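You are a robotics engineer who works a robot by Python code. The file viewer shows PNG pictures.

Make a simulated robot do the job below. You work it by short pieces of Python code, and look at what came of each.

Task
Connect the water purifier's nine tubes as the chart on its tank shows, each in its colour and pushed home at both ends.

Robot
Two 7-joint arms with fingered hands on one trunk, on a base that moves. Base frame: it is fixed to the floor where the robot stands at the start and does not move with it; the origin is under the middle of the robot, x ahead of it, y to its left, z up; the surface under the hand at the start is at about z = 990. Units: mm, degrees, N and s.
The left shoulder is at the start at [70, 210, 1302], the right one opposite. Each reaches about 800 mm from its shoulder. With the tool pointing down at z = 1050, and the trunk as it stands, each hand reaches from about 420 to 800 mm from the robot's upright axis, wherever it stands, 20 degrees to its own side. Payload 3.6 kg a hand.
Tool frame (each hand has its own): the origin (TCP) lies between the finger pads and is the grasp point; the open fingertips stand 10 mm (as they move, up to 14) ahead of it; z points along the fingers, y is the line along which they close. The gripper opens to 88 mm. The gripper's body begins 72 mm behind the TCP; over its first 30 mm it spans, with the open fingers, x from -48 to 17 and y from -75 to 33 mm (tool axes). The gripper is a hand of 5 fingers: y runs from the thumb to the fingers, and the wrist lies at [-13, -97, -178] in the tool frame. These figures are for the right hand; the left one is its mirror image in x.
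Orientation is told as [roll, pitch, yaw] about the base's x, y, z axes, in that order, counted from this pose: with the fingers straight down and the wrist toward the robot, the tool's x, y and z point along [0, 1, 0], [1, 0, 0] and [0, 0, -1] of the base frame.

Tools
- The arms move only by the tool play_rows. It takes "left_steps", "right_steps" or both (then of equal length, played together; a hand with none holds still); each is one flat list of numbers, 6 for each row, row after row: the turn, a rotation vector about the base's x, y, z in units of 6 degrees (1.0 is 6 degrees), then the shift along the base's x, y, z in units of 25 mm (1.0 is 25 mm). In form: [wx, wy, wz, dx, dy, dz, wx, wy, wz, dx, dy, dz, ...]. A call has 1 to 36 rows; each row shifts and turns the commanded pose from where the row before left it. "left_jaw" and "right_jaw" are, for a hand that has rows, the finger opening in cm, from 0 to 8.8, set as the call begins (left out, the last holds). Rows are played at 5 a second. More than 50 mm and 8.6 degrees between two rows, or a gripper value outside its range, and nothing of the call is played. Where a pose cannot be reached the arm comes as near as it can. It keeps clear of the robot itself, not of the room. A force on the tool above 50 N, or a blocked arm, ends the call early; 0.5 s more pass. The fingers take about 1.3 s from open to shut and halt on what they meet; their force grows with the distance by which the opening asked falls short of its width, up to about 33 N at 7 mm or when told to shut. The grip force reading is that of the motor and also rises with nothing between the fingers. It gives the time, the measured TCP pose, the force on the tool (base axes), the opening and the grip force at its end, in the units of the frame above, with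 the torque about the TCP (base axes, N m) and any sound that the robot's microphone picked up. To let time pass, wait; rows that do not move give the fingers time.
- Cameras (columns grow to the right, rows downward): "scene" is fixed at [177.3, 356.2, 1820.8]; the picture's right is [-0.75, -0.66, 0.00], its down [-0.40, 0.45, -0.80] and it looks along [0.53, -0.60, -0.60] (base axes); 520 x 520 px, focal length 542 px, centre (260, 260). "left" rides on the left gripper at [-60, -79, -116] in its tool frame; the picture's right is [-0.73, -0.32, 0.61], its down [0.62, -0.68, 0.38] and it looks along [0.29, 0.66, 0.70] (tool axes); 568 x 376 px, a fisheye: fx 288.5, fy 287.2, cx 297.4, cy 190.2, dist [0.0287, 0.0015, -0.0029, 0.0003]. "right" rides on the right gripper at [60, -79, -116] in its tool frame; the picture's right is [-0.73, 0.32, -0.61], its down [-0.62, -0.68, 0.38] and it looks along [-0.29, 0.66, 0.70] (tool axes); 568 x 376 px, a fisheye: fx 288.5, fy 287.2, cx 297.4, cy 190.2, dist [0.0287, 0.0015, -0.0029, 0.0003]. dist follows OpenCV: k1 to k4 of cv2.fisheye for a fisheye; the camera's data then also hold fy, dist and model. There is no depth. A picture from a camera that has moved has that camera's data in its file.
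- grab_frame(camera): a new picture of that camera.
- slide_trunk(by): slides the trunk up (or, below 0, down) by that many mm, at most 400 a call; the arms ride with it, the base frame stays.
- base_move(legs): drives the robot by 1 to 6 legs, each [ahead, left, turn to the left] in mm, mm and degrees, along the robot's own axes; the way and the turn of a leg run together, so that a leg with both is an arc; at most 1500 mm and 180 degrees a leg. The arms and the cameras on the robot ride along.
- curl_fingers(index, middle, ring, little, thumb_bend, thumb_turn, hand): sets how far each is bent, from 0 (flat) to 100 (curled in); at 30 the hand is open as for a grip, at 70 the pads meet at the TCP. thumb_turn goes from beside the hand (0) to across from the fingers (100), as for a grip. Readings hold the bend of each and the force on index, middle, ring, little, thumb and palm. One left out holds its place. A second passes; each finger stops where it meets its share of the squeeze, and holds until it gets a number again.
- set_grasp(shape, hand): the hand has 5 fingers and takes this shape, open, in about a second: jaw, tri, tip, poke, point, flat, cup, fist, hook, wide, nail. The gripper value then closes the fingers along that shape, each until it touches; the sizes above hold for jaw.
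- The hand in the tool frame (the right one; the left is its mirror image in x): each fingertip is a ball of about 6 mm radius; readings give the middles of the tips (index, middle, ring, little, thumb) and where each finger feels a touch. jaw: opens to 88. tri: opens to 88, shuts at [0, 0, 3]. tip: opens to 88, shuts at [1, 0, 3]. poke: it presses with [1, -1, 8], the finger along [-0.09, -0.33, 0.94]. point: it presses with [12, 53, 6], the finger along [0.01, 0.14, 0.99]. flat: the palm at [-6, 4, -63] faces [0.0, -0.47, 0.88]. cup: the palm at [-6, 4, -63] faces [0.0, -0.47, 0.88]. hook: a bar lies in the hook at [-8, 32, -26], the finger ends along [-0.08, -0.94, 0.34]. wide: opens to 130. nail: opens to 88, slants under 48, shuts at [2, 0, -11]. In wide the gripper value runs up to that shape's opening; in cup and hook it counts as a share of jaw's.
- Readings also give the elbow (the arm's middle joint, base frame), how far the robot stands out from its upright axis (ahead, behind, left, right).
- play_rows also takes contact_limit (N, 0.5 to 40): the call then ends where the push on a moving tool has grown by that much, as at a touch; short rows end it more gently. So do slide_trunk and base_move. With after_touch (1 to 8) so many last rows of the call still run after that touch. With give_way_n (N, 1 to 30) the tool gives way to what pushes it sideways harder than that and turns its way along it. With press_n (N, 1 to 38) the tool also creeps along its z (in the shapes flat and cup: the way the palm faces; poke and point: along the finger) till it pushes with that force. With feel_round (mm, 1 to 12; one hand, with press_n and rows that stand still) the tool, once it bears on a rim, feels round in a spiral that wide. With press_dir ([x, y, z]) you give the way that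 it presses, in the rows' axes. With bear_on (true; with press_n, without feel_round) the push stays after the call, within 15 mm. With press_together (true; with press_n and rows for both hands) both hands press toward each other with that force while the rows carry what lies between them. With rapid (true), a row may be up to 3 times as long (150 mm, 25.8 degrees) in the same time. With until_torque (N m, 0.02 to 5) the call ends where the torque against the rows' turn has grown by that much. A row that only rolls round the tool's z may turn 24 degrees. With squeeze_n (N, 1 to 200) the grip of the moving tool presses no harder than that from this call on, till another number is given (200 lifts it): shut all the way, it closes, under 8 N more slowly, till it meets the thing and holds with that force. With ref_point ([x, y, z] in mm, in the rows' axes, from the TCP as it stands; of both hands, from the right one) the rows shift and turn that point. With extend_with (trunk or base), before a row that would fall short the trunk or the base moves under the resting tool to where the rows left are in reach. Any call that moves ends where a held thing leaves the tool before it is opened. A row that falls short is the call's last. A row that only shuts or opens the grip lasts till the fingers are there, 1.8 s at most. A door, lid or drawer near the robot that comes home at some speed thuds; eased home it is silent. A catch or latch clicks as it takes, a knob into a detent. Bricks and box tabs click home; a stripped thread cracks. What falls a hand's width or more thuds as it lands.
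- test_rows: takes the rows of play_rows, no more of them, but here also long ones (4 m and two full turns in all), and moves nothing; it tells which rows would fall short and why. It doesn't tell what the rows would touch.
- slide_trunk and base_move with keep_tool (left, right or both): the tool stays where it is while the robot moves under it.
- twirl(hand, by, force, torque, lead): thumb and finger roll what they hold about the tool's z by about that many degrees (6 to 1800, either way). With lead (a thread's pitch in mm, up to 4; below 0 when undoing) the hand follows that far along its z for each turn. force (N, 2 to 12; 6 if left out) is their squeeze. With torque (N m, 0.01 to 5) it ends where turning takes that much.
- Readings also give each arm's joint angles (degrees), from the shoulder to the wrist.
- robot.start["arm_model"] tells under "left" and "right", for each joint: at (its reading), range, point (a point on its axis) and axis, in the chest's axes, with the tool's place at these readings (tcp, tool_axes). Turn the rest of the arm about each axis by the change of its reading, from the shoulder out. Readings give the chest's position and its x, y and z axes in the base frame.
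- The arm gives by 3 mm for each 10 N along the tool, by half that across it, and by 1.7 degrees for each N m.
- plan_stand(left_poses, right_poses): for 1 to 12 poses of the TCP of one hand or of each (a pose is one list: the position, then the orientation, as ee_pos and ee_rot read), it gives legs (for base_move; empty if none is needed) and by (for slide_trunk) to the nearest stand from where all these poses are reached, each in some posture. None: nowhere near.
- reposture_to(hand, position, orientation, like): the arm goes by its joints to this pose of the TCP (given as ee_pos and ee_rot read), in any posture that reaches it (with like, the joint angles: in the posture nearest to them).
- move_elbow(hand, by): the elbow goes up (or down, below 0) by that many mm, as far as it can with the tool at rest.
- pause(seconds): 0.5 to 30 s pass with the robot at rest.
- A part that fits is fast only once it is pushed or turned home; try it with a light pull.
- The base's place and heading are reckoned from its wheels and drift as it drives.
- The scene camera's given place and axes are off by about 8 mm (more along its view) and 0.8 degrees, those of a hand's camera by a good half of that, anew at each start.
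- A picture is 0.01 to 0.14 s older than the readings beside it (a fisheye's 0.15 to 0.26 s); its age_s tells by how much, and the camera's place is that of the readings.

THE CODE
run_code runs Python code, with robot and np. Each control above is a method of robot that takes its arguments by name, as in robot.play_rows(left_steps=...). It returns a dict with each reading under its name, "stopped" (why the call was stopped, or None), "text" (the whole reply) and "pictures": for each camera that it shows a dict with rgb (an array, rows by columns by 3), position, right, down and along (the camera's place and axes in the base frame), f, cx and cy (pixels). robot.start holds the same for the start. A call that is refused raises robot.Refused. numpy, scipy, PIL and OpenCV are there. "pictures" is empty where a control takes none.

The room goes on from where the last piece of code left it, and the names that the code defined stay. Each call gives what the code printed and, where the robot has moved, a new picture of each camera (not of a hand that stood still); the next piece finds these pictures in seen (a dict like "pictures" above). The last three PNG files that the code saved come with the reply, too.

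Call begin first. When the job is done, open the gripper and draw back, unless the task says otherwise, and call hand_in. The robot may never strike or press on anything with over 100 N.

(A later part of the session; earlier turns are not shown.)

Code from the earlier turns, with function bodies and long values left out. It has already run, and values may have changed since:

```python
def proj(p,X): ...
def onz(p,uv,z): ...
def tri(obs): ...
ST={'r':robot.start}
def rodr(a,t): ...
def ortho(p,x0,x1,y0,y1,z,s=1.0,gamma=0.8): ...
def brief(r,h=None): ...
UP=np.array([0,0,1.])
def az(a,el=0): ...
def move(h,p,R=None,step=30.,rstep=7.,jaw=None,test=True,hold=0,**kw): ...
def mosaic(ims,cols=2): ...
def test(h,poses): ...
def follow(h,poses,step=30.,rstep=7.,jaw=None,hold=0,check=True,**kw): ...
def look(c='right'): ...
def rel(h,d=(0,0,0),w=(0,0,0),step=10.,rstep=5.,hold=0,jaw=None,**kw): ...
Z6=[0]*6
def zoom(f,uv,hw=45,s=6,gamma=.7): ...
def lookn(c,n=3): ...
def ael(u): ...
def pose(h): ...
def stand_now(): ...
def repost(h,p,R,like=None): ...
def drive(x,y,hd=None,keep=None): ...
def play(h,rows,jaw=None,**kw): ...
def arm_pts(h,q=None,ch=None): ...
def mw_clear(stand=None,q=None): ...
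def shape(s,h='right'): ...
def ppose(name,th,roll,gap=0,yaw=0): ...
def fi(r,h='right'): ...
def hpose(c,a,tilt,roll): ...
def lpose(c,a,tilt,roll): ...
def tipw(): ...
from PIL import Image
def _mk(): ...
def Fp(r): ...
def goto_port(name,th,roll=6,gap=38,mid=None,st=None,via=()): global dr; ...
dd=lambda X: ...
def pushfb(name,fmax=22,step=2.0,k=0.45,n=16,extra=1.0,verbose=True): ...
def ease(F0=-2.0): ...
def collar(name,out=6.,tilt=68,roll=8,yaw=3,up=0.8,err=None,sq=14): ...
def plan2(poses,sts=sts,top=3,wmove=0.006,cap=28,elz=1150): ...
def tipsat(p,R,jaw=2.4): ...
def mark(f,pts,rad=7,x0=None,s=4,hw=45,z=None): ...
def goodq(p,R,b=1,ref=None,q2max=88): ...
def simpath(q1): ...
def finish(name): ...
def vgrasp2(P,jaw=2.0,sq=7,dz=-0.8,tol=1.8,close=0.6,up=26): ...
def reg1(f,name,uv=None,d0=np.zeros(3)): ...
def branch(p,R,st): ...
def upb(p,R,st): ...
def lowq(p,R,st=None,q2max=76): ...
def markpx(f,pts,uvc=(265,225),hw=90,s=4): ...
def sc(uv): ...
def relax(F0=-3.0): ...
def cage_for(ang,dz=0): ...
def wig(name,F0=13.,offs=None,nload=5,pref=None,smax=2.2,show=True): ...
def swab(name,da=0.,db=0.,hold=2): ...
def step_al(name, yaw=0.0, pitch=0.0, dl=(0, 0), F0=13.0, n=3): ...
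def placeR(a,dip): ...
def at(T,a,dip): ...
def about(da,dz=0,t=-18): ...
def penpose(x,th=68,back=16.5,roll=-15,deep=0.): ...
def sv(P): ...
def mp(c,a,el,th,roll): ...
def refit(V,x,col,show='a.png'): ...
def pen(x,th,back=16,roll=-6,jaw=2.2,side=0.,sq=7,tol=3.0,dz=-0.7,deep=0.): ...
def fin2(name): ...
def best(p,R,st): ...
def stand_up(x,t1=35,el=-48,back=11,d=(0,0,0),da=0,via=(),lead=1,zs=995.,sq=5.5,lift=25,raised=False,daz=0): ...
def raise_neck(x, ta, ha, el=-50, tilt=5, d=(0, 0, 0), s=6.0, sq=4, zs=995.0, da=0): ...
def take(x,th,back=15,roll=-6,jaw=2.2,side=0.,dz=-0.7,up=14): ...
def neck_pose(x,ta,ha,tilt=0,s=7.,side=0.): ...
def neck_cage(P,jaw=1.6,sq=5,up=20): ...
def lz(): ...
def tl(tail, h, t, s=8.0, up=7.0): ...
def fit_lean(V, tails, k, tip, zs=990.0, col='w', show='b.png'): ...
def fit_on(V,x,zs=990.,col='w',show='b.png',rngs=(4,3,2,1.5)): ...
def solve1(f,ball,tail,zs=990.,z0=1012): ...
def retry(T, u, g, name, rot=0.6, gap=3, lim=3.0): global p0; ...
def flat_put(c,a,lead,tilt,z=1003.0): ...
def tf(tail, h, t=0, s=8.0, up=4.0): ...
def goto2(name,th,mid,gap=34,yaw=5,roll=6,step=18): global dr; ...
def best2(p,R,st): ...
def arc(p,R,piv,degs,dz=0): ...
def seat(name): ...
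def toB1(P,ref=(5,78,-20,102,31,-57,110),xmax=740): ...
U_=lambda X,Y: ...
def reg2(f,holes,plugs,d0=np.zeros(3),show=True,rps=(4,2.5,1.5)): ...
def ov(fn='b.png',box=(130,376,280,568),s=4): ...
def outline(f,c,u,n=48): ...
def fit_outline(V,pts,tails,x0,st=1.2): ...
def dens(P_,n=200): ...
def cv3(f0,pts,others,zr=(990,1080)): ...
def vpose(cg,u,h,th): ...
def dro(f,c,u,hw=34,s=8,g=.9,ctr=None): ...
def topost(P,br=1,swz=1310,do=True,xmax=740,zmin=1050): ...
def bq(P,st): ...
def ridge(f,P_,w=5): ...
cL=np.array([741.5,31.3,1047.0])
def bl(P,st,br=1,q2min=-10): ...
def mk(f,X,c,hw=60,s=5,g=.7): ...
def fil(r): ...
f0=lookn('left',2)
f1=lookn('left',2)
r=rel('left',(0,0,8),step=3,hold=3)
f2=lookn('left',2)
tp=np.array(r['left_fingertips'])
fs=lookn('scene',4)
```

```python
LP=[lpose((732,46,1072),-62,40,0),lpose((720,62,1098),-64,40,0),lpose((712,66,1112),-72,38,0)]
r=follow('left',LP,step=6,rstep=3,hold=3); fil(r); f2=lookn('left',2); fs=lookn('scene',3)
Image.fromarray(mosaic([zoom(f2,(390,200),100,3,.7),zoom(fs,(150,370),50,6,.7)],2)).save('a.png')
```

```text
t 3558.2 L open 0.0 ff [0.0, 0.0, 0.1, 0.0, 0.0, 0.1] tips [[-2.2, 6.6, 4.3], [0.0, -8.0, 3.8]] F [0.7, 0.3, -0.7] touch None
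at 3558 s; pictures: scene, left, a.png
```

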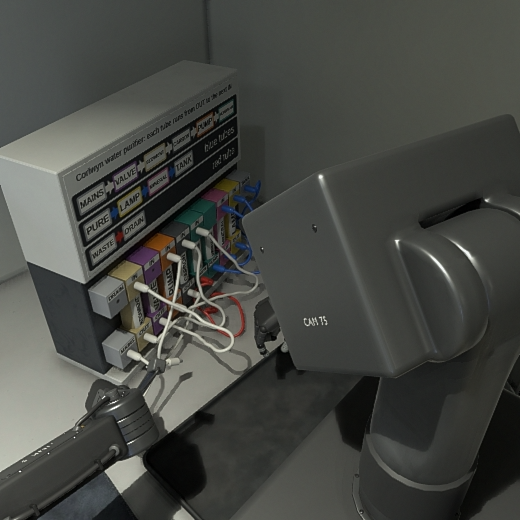

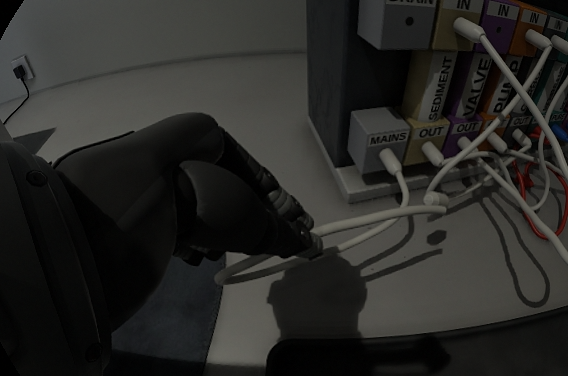

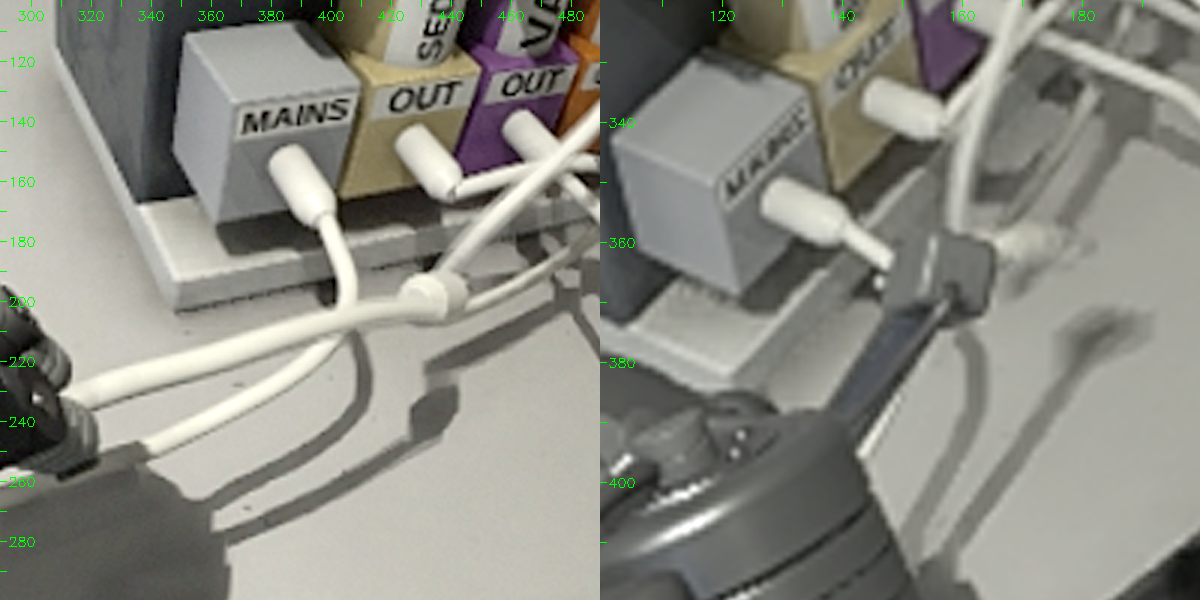

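```python
LP=[lpose((700,62,1108),-100,34,0),lpose((684,58,1092),-125,30,0),lpose((676,55,1075),-140,28,0)]
r=follow('left',LP,step=6,rstep=3,hold=6); fil(r); brief(r,'left'); f2=lookn('left',2); fr=lookn('right',2)
Image.fromarray(mosaic([zoom(f2,(380,200),100,3,.7),zoom(fr,(190,120),100,3,.7)],2)).save('a.png')
```

```text
t 3566.2 L open 0.0 ff [0.1, 0.1, 0.0, 0.0, 0.0, 0.0] tips [[-2.2, 6.6, 4.3], [0.0, -8.0, 3.8]] F [-0.6, -0.7, -0.9] touch None 
left pos [665.2, 34.9, 1077.3] rot [-27.8, 0.0, -51.7] F [-0.6, -0.7, -0.9] open 0.0 grip 4.9 q [102.0, 1.1, -146.1, 80.5, 40.1, 16.6, 105.3] elbow [554.0, 332.9, 1445.8]
stopped None base [168.3, 144.1, -1.7] out [570.0, 267.0, 273.0, 574.0] chest [176.7, 141.5, 1402.8]
at 3566 s; pictures: scene, left, a.png
```

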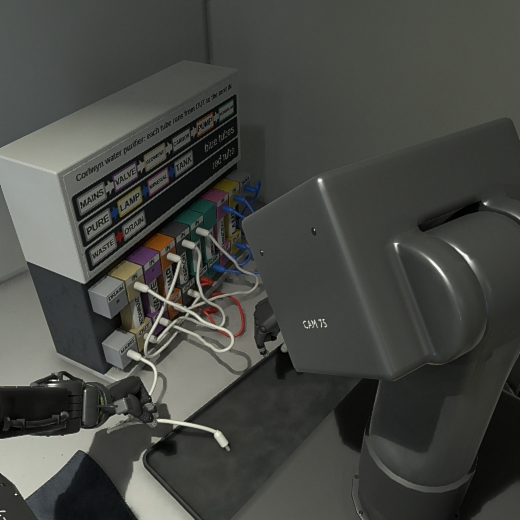

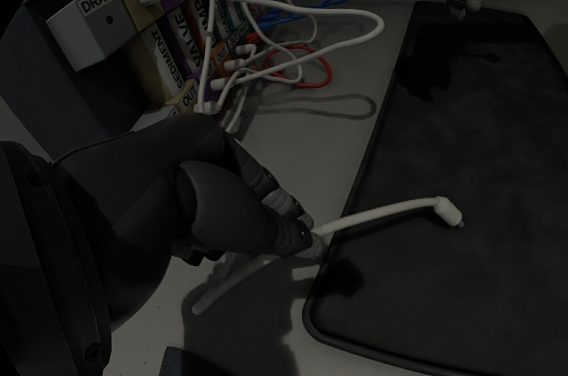

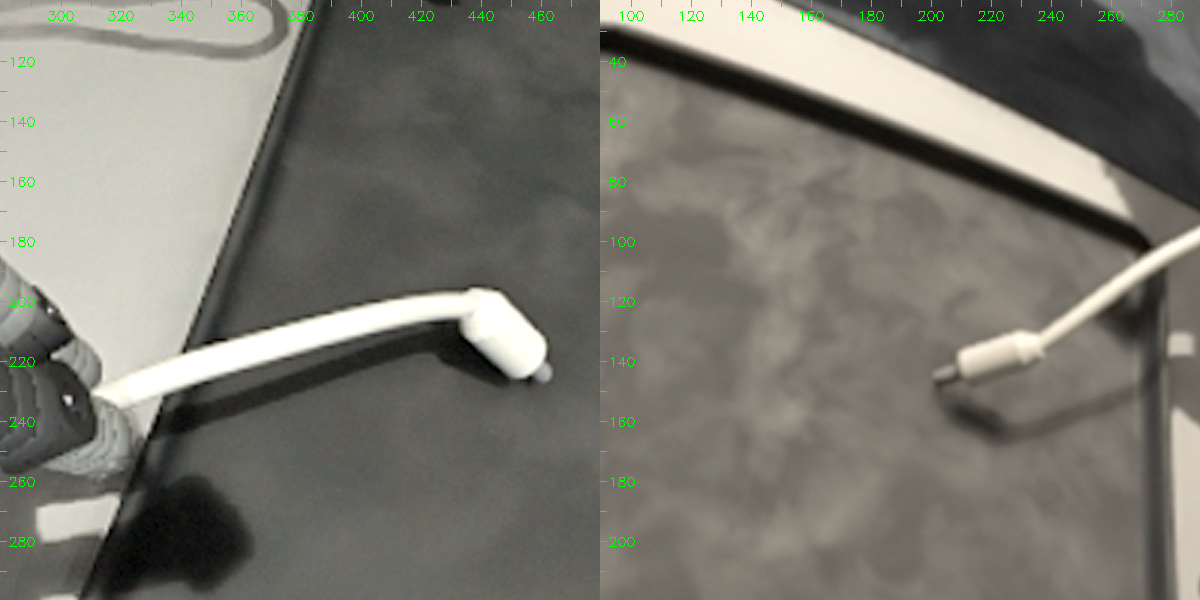

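```python
Bt,e=tri([(f2,(439,202)),(fr,(235.5,135.5))]); St,e2=tri([(f2,(460.5,223.5)),(fr,(204,144.5))]); print(Bt.round(1),np.round(e,1),St.round(1),np.round(e2,1),np.linalg.norm(Bt-St),ael(St-Bt))
print(ael(np.array([676,55,1075])-Bt))
V=sv([((615,-55,1085),165,5)]); brief(ST['r'],'right')
V.append(lookn('left',3))
Image.fromarray(mosaic([zoom(v_,proj(v_,(Bt+St)/2)[0],40,7,.8) for v_ in V],2)).save('a.png')
```

```text
[ 604.3  -13.7 1031.7] [[-2.4 -1.5]
 [-1.8 -0.9]] [ 580.9  -16.1 1005.1] [[-1.5 -0.8]
 [-1.1 -0.7]] 35.44920997009569 (np.float64(-174.16618229231543), np.float64(nan))
(np.float64(43.78289637484239), np.float64(nan))
right pos [598.3, -77.0, 1088.7] rot [4.8, 0.2, 73.3] F [-0.6, -0.2, 0.2] open 21.1 grip 0.0 q [29.6, 56.2, -38.8, 108.2, 88.3, -69.2, -41.4] elbow [337.7, -318.5, 1258.4]
stopped None base [168.3, 144.1, -1.7] out [570.0, 267.0, 273.0, 535.0] chest [176.9, 142.4, 1403.9]
at 3568 s; pictures: scene, right, a.png
```

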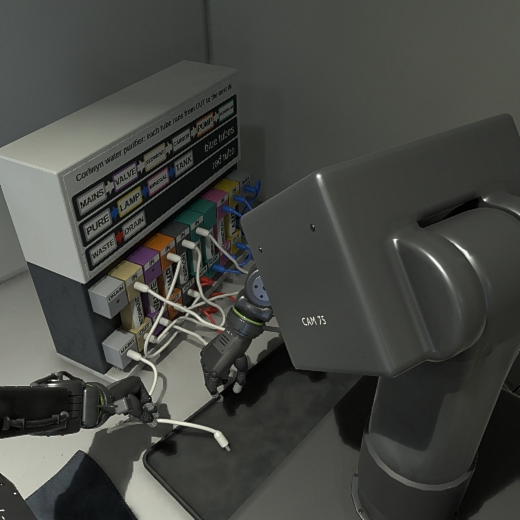

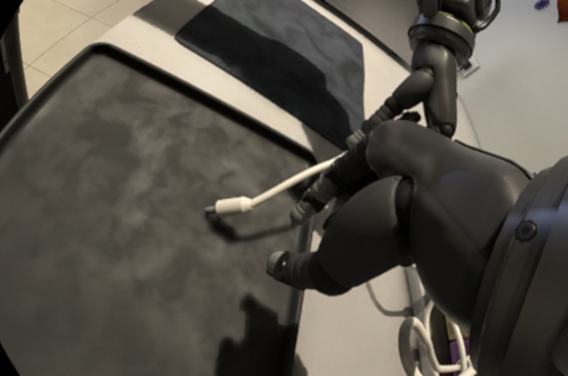

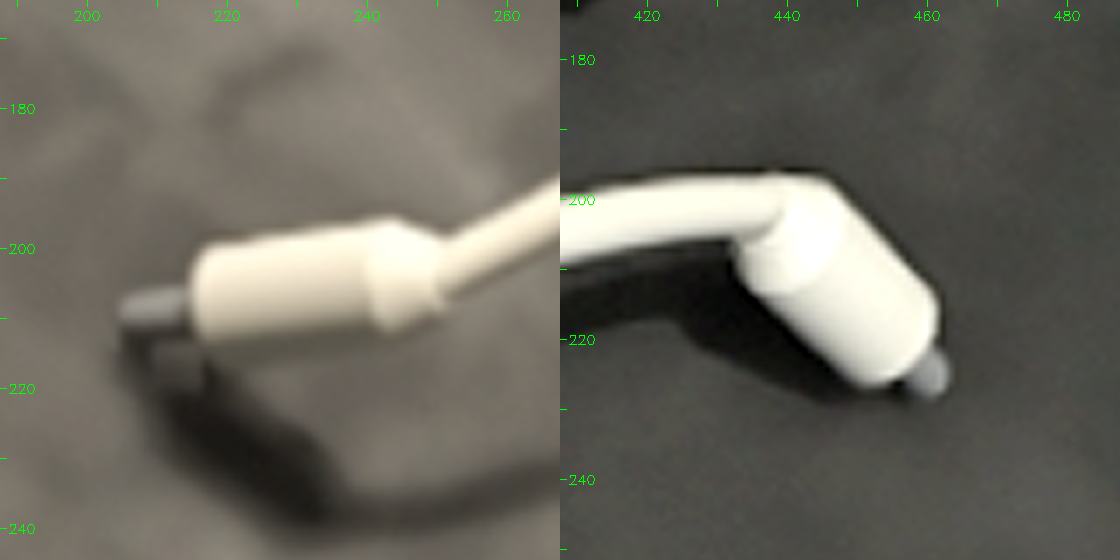

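```python
x=solve1(V[0],(207.8,209),(249.5,204),zs=995.,z0=1028)
y=fit_on([V[0],fr],x,zs=995.,show='b.png')
u=az(y[3],y[4]); cg=y[:3]-15.0*u; print(cg)
p,R=vpose(cg,u,y[3]%360-2,57); print(bq((p,R),stand_now()),test('right',[(p+UP*45,R),(p,R)]),np.round(tipsat(p,R,2.1)).tolist())
pl,Rl=pose('left'); print('left tcp',pl.round(),'knuckle',(pl+Rl@[-10,45,-50]).round(),'R knuckles',(p+R@[10,45,-48]).round(),(p+R@[-45,35,-60]).round())
```

```text
ball [581.6 -14.1 997.9] tail [ 606.3  -11.8 1026.8] res [0.] x [ 588.1  -13.5 1005.6 -174.7  -49.4]
fit_on [ 589.3  -12.3 1005.7 -176.2  -50.7] [37, 32] 0.68 ball [582.9 -12.7 997.9]
[ 598.77  -11.68 1017.29]
(36, [75, 51, -108, 96, 117, -45, -66]) True [[591.0, 5.0, 1018.0], [605.0, 6.0, 1016.0], [600.0, -29.0, 1018.0]]
left tcp [ 677.   56. 1078.] knuckle [ 717.   31. 1126.] R knuckles [ 592.   34. 1068.] [ 649.   27. 1074.]
at 3568 s; pictures: scene, b.png
```

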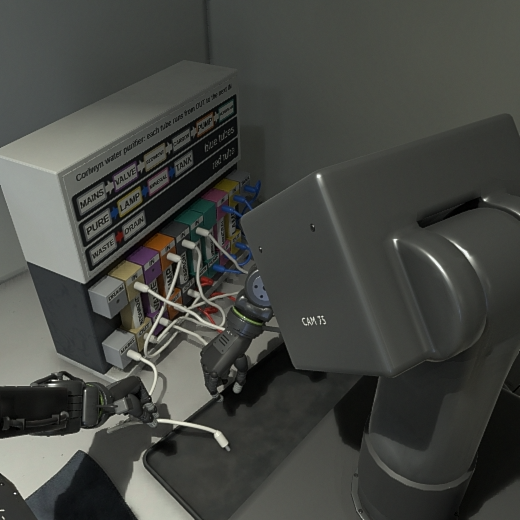

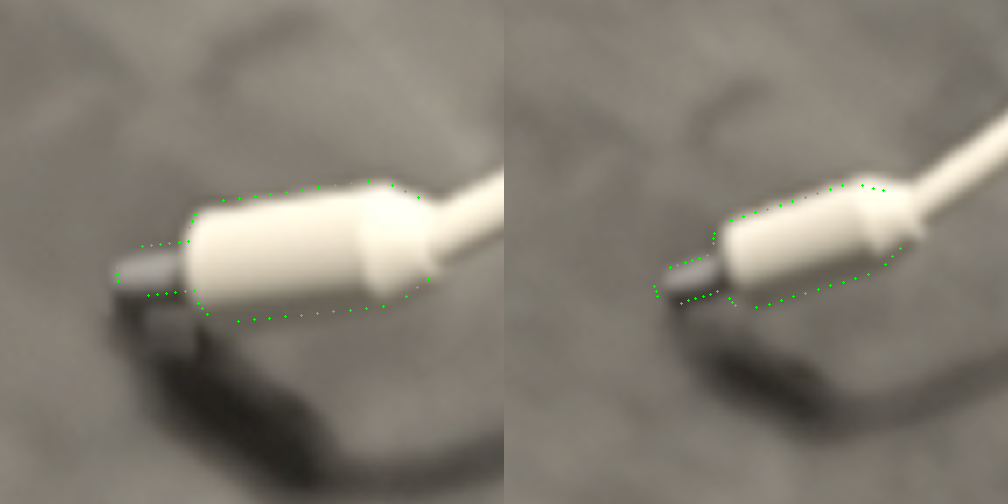

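```python
tl_=y[:3]-28*u; pl,Rl=pose('left'); ax=np.cross(az(44),UP); dR=rodr(ax,np.radians(-16)); PL=(tl_+dR@(pl-tl_),dR@Rl); print(PL[0].round(),(PL[0]+PL[1]@[40,30,-60]).round())
r=follow('left',[PL],step=4,rstep=2,hold=3); fil(r)
play('right',[Z6],squeeze_n=200); shape('tri'); r=play('right',[Z6]*4,jaw=2.1)
r=follow('right',[(p+UP*50,R)],hold=3); fa=lookn('right',2); fl=lookn('left',2)
Image.fromarray(mosaic([dro(fa,y[:3],u,g=.7),dro(fl,y[:3],u,g=.7)],2)).save('a.png')
```

```text
[ 684.   63. 1049.] [ 757.   86. 1065.]
t 3570.6 L open 0.0 ff [0.0, 0.1, 0.0, 0.1, 0.0, 0.0] tips [[-2.2, 6.6, 4.3], [0.0, -8.0, 3.8]] F [0.2, -0.5, -0.1] touch None
at 3575 s; pictures: scene, right, left, a.png
```

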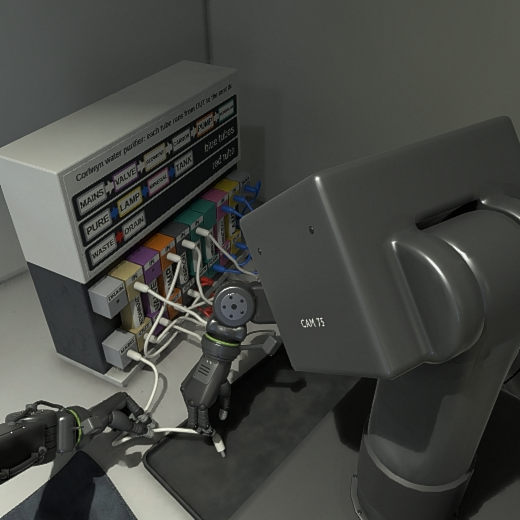

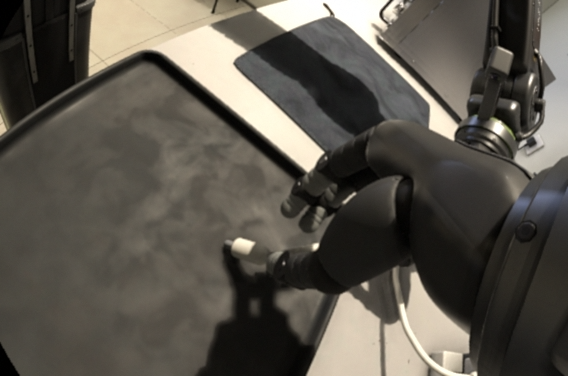

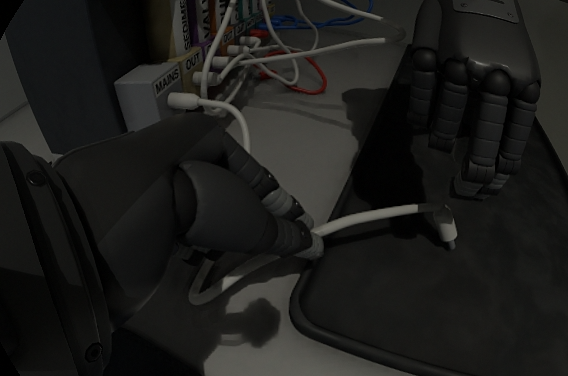

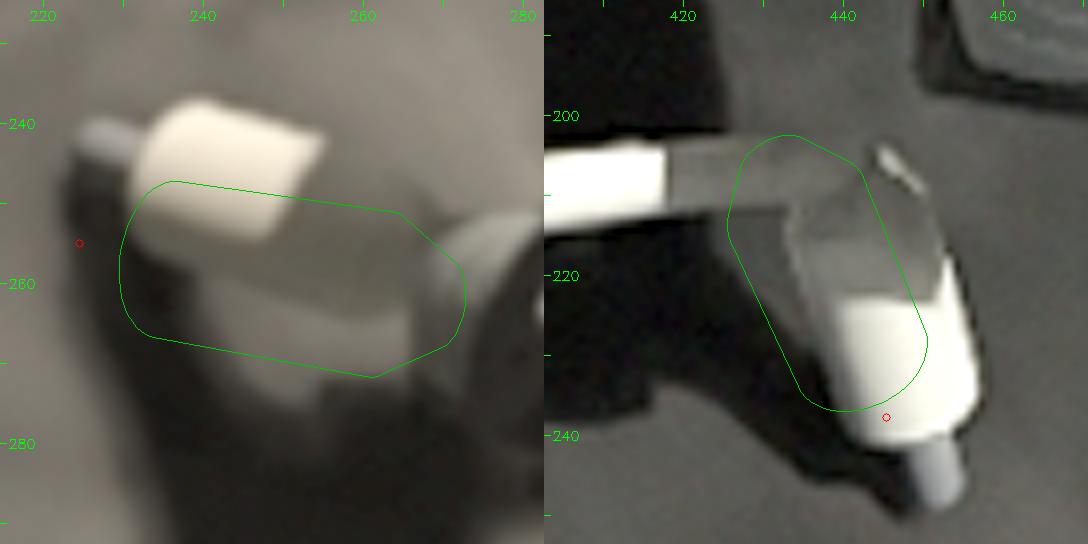

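```python
St,e2=tri([(fl,(451.7,246)),(fa,(227.3,242.2))]); print(St.round(1),np.round(e2,1))
r=follow('right',[(p+UP*50-az(184)*22+az(94)*0,R)],hold=3); fb=lookn('right',3)
S0=onz(fa,(227.3,242.2),997.9); print(S0)
y2=fit_on([fa,fb],np.r_[S0-10.1*az(160,-55),160,-55],zs=995.,show='b.png',rngs=(5,4,3,2,1.5))
Image.fromarray(mosaic([dro(f_,y2[:3],az(y2[3],y2[4]),g=.6) for f_ in (fa,fb,fl)],3)).save('a.png')
```

```text
[ 578.7   -3.9 1000.3] [[-0.7 -0.4]
 [-0.5 -0.8]]
[579.57  -3.07 997.9 ]
fit_on [ 587.    -5.1 1006.   163.9  -53.1] [28, 38] 0.26 ball [581.2  -3.4 997.9]
at 3576 s; pictures: scene, right, b.png, a.png
```

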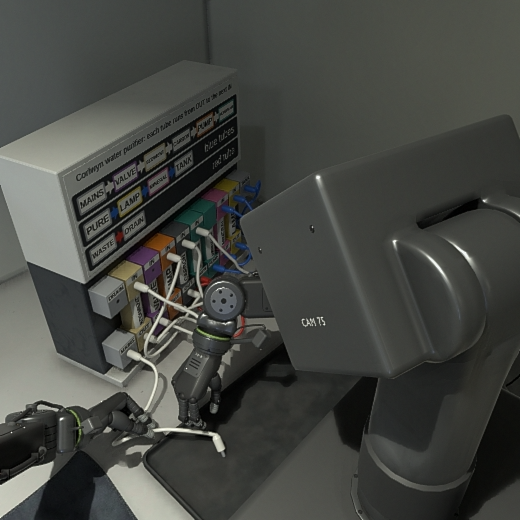

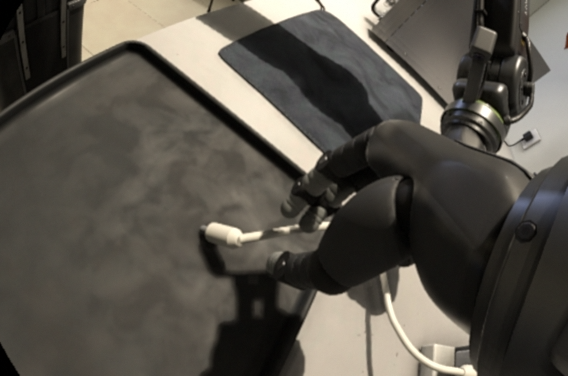

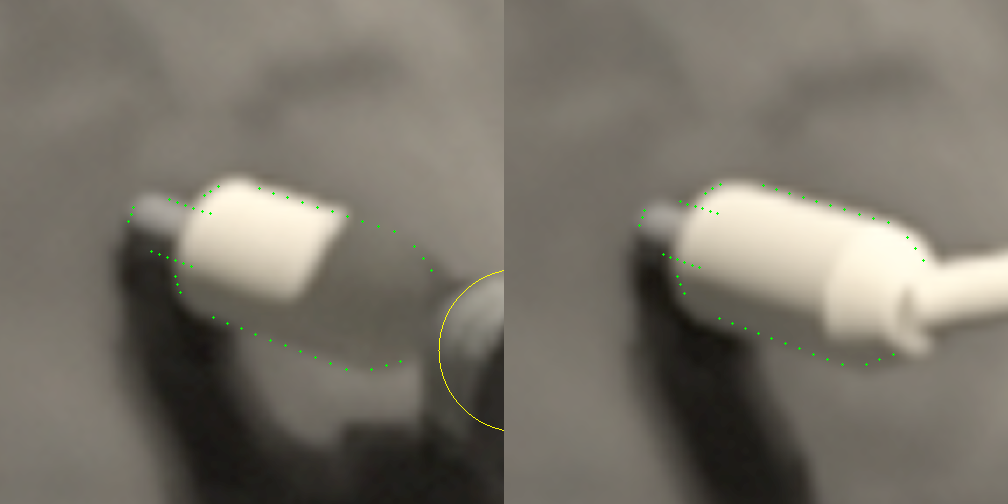

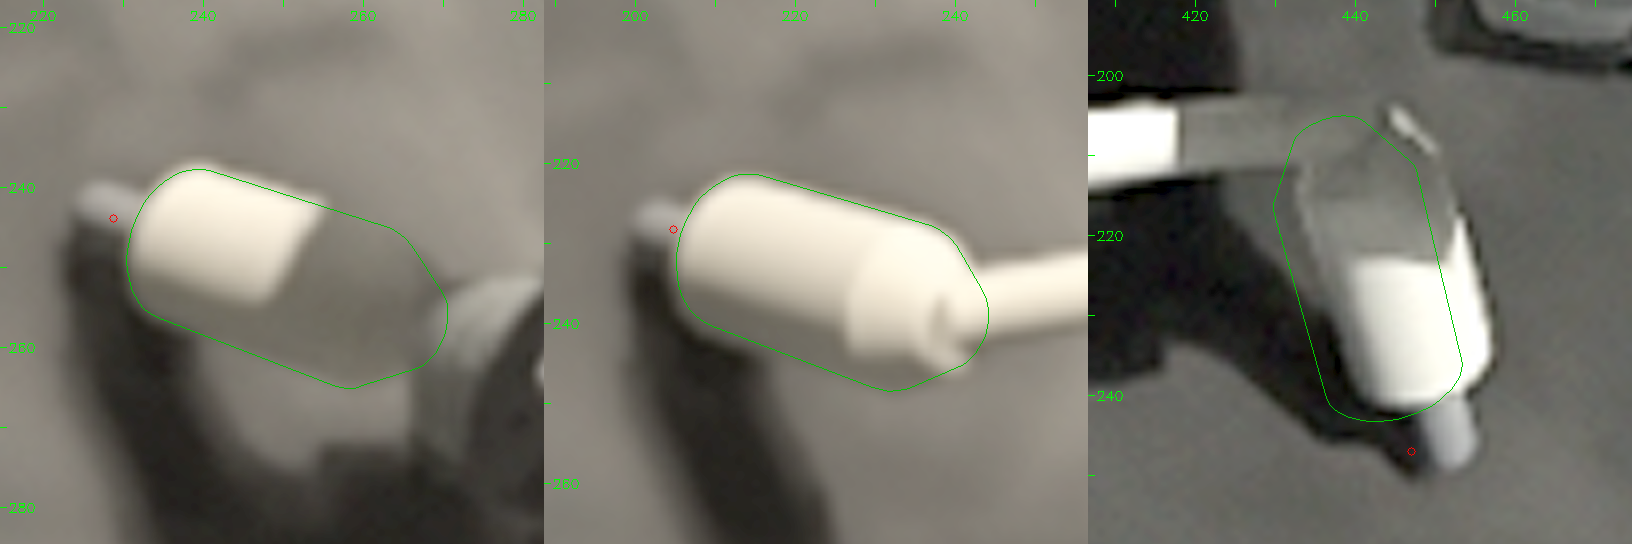

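```python
u=az(164,-53); cg=np.array([586.3,-5.0,1006.4])-15.0*u
p,R=vpose(cg,u,180,56); A=-R[:,2]; print(np.round(tipsat(p,R,2.1),1).tolist())
r=follow('right',[(p+A*40,R),(p+A*22,R)],step=10,hold=2); fa=look()
r=move('right',p,R,step=2,contact_limit=2.0,test=False); fi(r); print((pose('right')[0]-p).round(1))
f0=lookn('right',2); fl=lookn('left',2); Image.fromarray(mosaic([dro(f_,cg+15*u,u,hw=40,s=7,g=.6) for f_ in (fa,f0,fl)],3)).save('a.png')
```

```text
[[589.7, 9.9, 1020.9], [603.6, 8.6, 1020.4], [593.3, -24.3, 1016.1]]
t 3581.3 open 20.0 ff [0.0, 0.0, 0.1] tips [[6.8, 16.7, 3.6], [-7.8, 15.7, 2.6], [-0.3, -18.0, 3.0]] F [0.4, -0.3, 0.5] touch [] 
[-0.6  0.3 -0.1]
at 3581 s; pictures: scene, right, a.png
```

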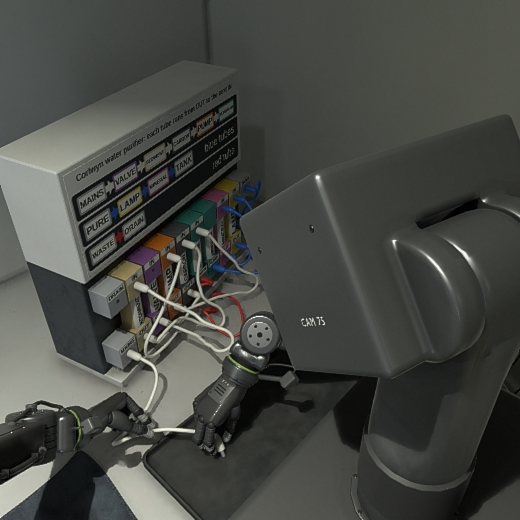

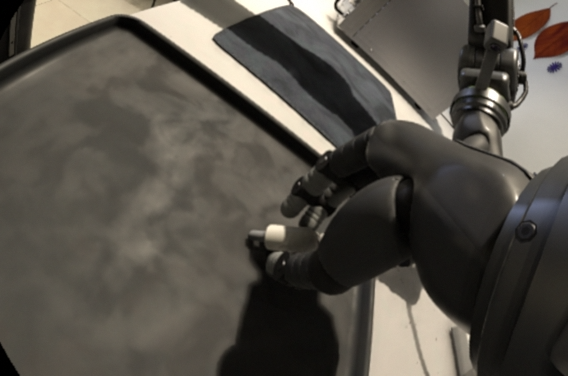

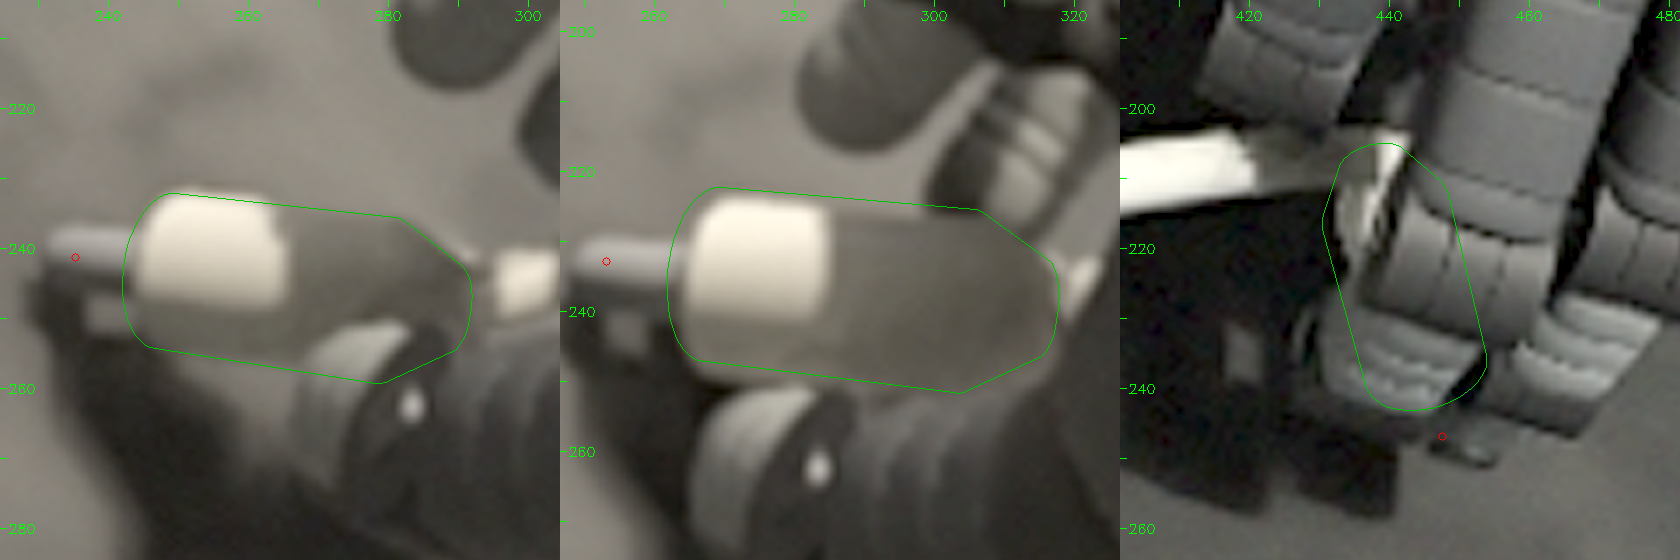

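```python
r=rel('right',-u*1.6,step=2,hold=1)
r=play('right',[Z6]*7,jaw=0.6,squeeze_n=7); fi(r); f1=lookn('right',2); fl=lookn('left',2)
Image.fromarray(mosaic([zoom(f1,(280,232),45,6,.55),zoom(fl,(435,215),45,6,.6)],2)).save('a.png')
```

```text
t 3583.7 open 8.6 ff [3.9, 2.2, 6.1] tips [[7.0, 8.9, 3.9], [-7.5, 8.8, 1.7], [0.3, -11.5, 1.7]] F [0.05, 0.02, -0.02] touch [[6.5, 6.0, 3.5], [-4.9, 5.6, 1.4], [0.2, -6.3, 2.3]]
at 3584 s; pictures: scene, right, a.png
```

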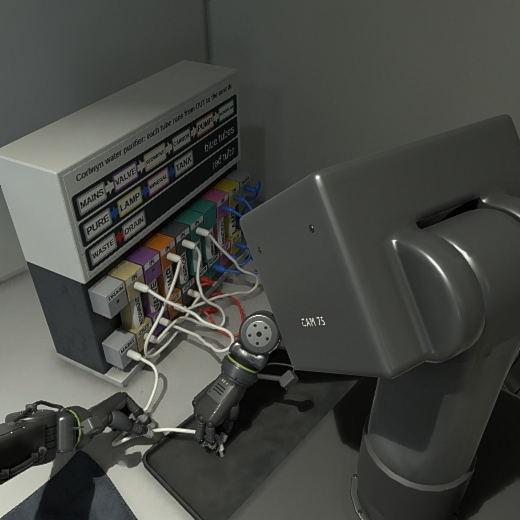

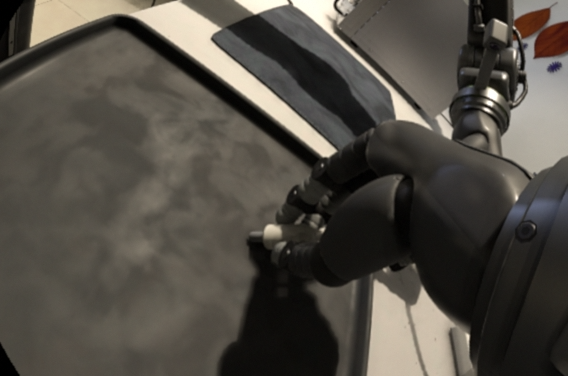

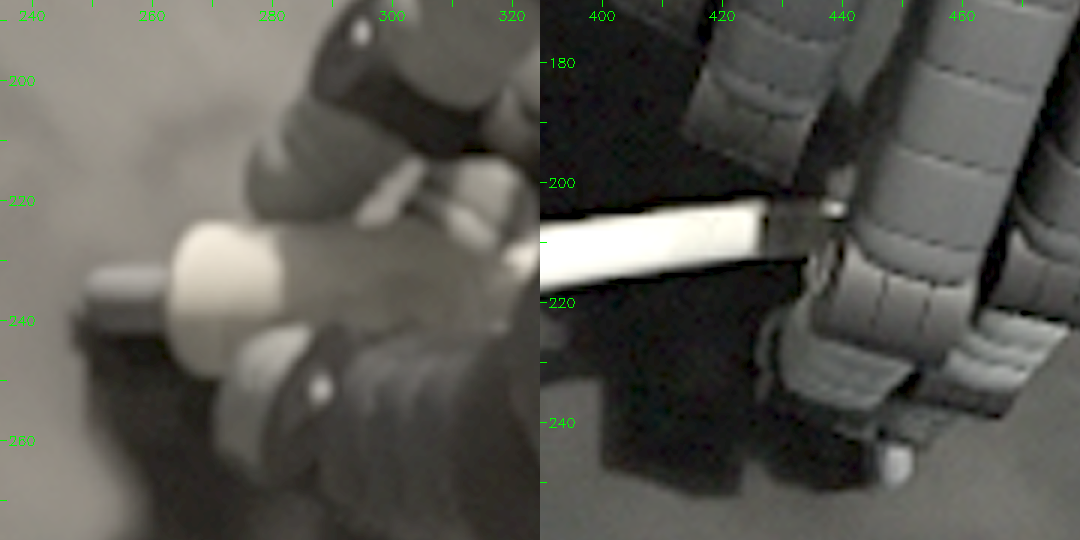

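```python
r=play('left',[Z6]*5,jaw=3.5,squeeze_n=200); fil(r)
pl,Rl=pose('left')
r=follow('left',[(pl+np.array([0,10,60]),Rl),lpose((650,190,1260),-120,35,0),lpose((600,230,1420),-90,35,0)],step=25,hold=1); brief(r,'left'); fi(r)
r=rel('right',(6,0,25),step=6,hold=1); fi(r)
f1=lookn('right',2); Image.fromarray(zoom(f1,(280,232),45,8,.55)).save('a.png'); print(mw_clear([166,300,0,1400]))
```

```text
t 3585.5 L open 34.6 ff [0.0, 0.1, 0.0, 0.0, 0.0, 0.1] tips [[0.2, 23.5, 3.6], [0.6, -23.7, 2.9]] F [0.1, -0.3, -0.1] touch None 
TEST: left hand would fall short: row 8, 9, 10, 11 (row 8: joint 3, 7 at its end (1 is at the shoulder); short by 23.0 mm and 4.0 degrees; another posture of the arm reaches the last pose; with extend_with the robot looks for a place from which the rows are in reach)
Traceback (most recent call last):
  File "code716", line 3, in <module>
    r=follow('left',[(pl+np.array([0,10,60]),Rl),lpose((650,190,1260),-120,35,0),lpose((600,230,1420),-90,35,0)],step=25,hold=1); brief(r,'left'); fi(r)
  File "code22", line 16, in follow
    if check and not test(h,poses): raise RuntimeError('not reachable')
                                    ^^^^^^^^^^^^^^^^^^^^^^^^^^^^^^^^^^^
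RuntimeError: not reachable
at 3586 s; pictures: scene, left
```

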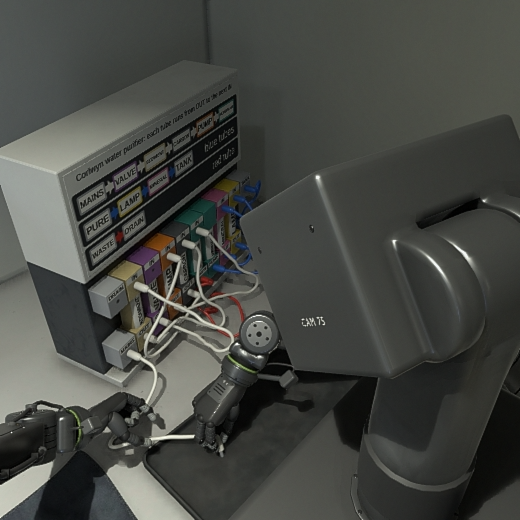

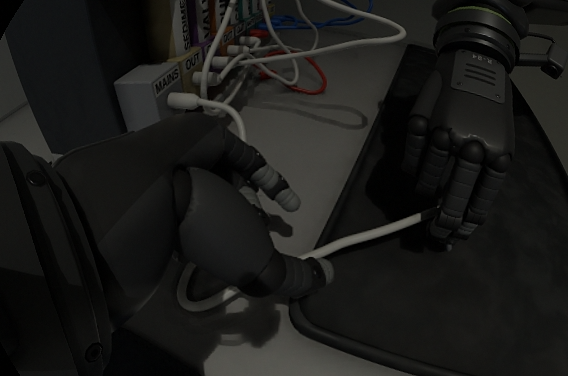

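```python
r=follow('left',[(pl+np.array([0,10,60]),Rl),(np.array([620,200,1260.]),Rl)],step=25,hold=1); brief(r,'left'); fi(r)
RPARK=ortho(np.array([[0.93,0.37,-0.03],[0.27,-0.75,-0.6],[-0.25,0.55,-0.8]])); QPARK=np.array([94,61,-65,117,131,-46,-9.])
def lpark():
    b=stand_now(); P_=(np.array([b[0]+418,b[1]+68,1465.]),RPARK)
    q0=np.array(ST['r']['left_joint angles'],float); A=np.array([arm_pts('left',q0+t*(QPARK-q0))[-1] for t in np.linspace(0,1,11)]); print(A.round().tolist())
    if A[:,0].max()>760 or A[:,2].min()<1180: print('not done'); return
    r=repost('left',*P_,like=QPARK); brief(r,'left'); return r
r=lpark()
```

```text
left pos [613.5, 178.9, 1258.0] rot [-43.7, -1.3, -51.8] F [0.0, -0.5, -0.1] open 34.6 grip 0.2 q [122.8, 39.9, -139.5, 107.1, 2.6, 34.0, 140.1] elbow [473.2, 525.7, 1519.7]
stopped None base [168.3, 144.1, -1.7] out [521.0, 267.0, 470.0, 525.0] chest [176.4, 143.3, 1404.7]
t 3588.8 open 7.3 ff [3.8, 1.8, 5.7] tips [[7.2, 10.5, 3.8], [-7.4, 9.3, 2.6], [0.9, -10.1, 1.9]] F [-0.7, -0.5, -1.0] touch [[6.2, 5.6, 5.5], [-5.3, 5.7, 1.9], [1.4, -6.7, 2.8]] 
Traceback (most recent call last):
  File "code717", line 2, in <module>
    RPARK=ortho(np.array([[0.93,0.37,-0.03],[0.27,-0.75,-0.6],[-0.25,0.55,-0.8]])); QPARK=np.array([94,61,-65,117,131,-46,-9.])
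TypeError: ortho() missing 5 required positional arguments: 'x0', 'x1', 'y0', 'y1', and 'z'
at 3589 s; pictures: scene, left
```

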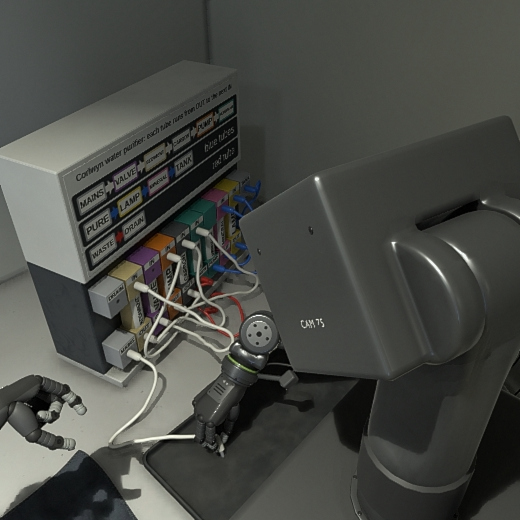

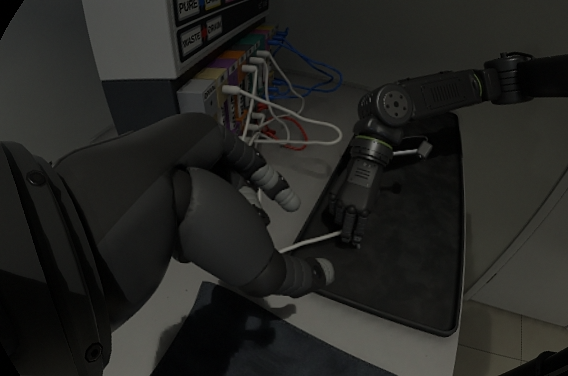

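```python
print(mw_clear([166,300,0,1400]))
r=rel('right',(10,-5,30),step=8,hold=1); fi(r)
r=drive(168,296,0,keep='right'); brief(r,'right'); fi(r)
P=[mp((650,-25,1095),168,-45,55,0),mp((678,-5,1155),145,-28,55,0),mp((692,15,1198),120,-8,55,0),mp((700,15,1200),80,0,55,0),mp((735,-15,1195),40,0,57,0),mp((775,-95,1190),12,0,58,4),ppose('U2',58,6,30,5)]
print(test('right',P))
f1=lookn('right',2); Image.fromarray(zoom(f1,(280,232),45,8,.55)).save('a.png')
```

```text
136.34469293930874
t 3590.6 open 6.7 ff [3.9, 2.6, 6.4] tips [[8.3, 9.3, 3.5], [-7.4, 9.3, 2.6], [1.2, -10.9, 2.6]] F [-0.1, 0.7, -0.4] touch [[6.4, 4.9, 5.5], [-4.9, 5.6, 2.8], [0.8, -7.4, 3.1]] 
base [ 174.8  293.3   -0.5 1404.2] None
right pos [589.1, -32.5, 1052.1] rot [2.4, -7.9, 82.1] F [0.3, 0.2, 0.7] open 6.8 grip 1.8 q [32.2, 66.6, -48.6, 89.2, 116.3, -66.2, -82.5] elbow [315.1, -199.3, 1293.7]
stopped None base [171.1, 288.8, -2.4] out [521.0, 267.0, 469.0, 552.0] chest [173.1, 290.2, 1404.2]
t 3595.0 open 6.8 ff [1.7, 1.2, 2.1] tips [[8.3, 9.3, 3.5], [-7.4, 9.3, 2.6], [0.0, -12.8, 3.4]] F [0.3, 0.2, 0.7] touch [[5.4, 4.6, 5.6], [-4.1, 6.1, 1.8], [0.4, -7.0, 3.1]] 
True
at 3595 s; pictures: scene, right, left, a.png
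```

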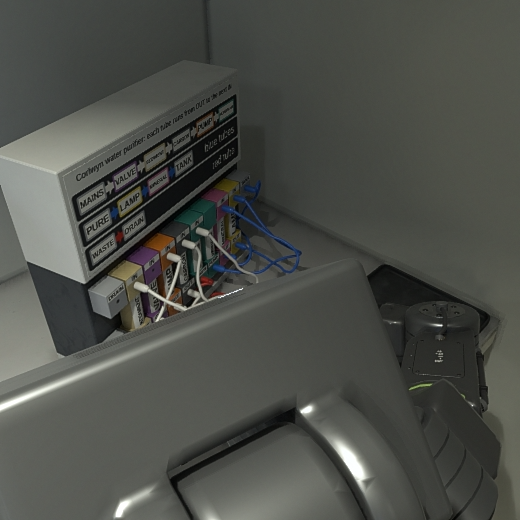

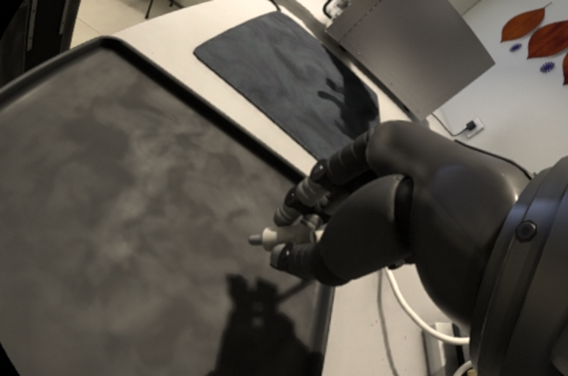

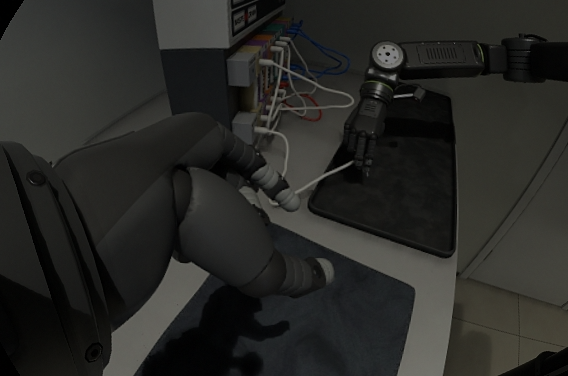

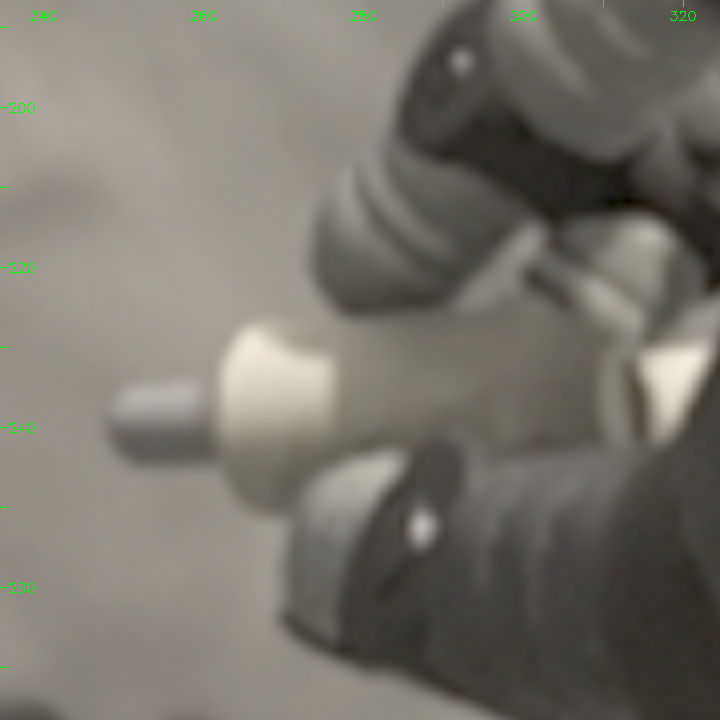

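```python
r=play('right',[Z6]*3,jaw=0.2,squeeze_n=7); fi(r); f0=look()
r=follow('right',P[:3],step=16,rstep=6,hold=1,check=False); fi(r); brief(r,'right'); f1=look(); fl=lookn('left',2)
Image.fromarray(mosaic([zoom(f_,(280,232),45,6,.55) for f_ in (f0,f1)]+[zoom(fl,(310,130),90,3,.6)],3)).save('a.png')
```

```text
t 3596.1 open 3.3 ff [4.6, 3.7, 8.0] tips [[8.5, 8.6, 4.8], [-7.7, 9.1, 4.5], [1.0, -10.7, 3.4]] F [-0.04, 0.07, 0.05] touch [[6.5, 6.0, 5.6], [-4.6, 4.7, 1.6], [0.2, -7.3, 3.0]] 
t 3599.9 open 3.7 ff [4.6, 4.5, 7.7] tips [[8.0, 6.8, 3.5], [-7.7, 9.1, 4.5], [-1.0, -11.5, 3.0]] F [0.6, 0.7, 0.2] touch [[5.0, 4.9, 4.4], [-5.4, 5.9, 2.7], [-0.4, -6.7, 2.8]] 
right pos [680.6, -8.8, 1200.8] rot [47.1, 0.1, 28.1] F [0.6, 0.7, 0.2] open 3.7 grip 7.1 q [62.1, 63.9, -66.4, 77.0, 134.1, -65.5, -18.1] elbow [363.7, -193.2, 1342.5]
stopped None base [171.1, 288.8, -2.4] out [588.0, 267.0, 470.0, 542.0] chest [172.5, 290.1, 1407.3]
at 3600 s; pictures: scene, right, a.png
```

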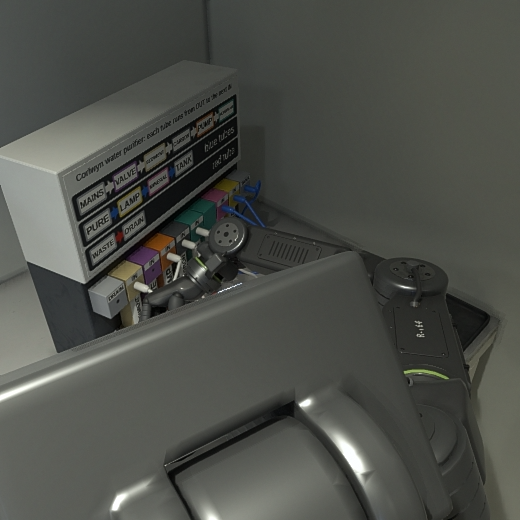

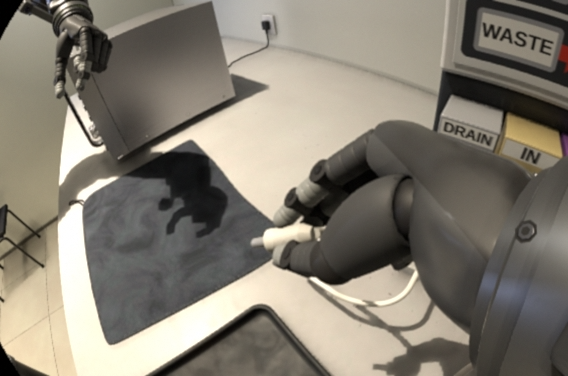

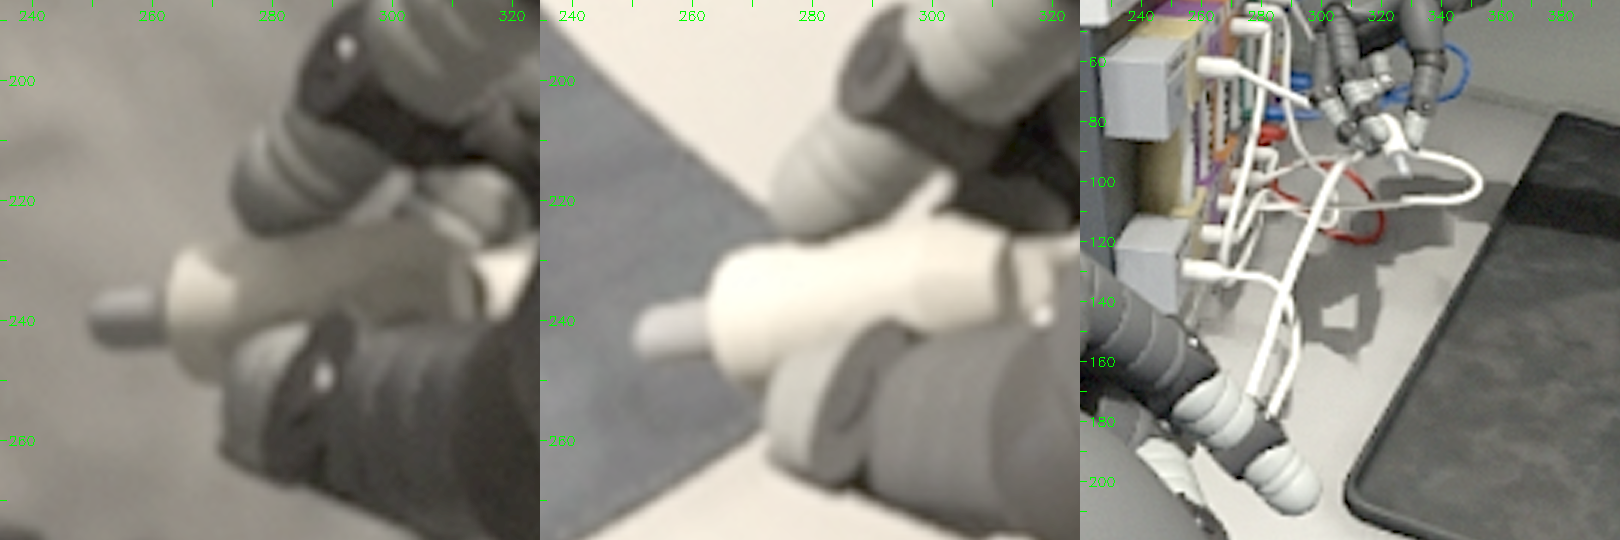

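```python
fl=lookn('left',5); Image.fromarray(zoom(fl,(315,85),45,11,.6)).save('a.png')
for t_ in (65,75,85): print(t_,[bq(hpose((700,20,1225),h_,t_,0),stand_now())[0] for h_ in (120,90,60,30)])
```

```text
65 [7, 39, 25, 12]
75 [1, 33, 27, 14]
85 [-4, 28, 31, 17]
at 3600 s; pictures: a.png
```

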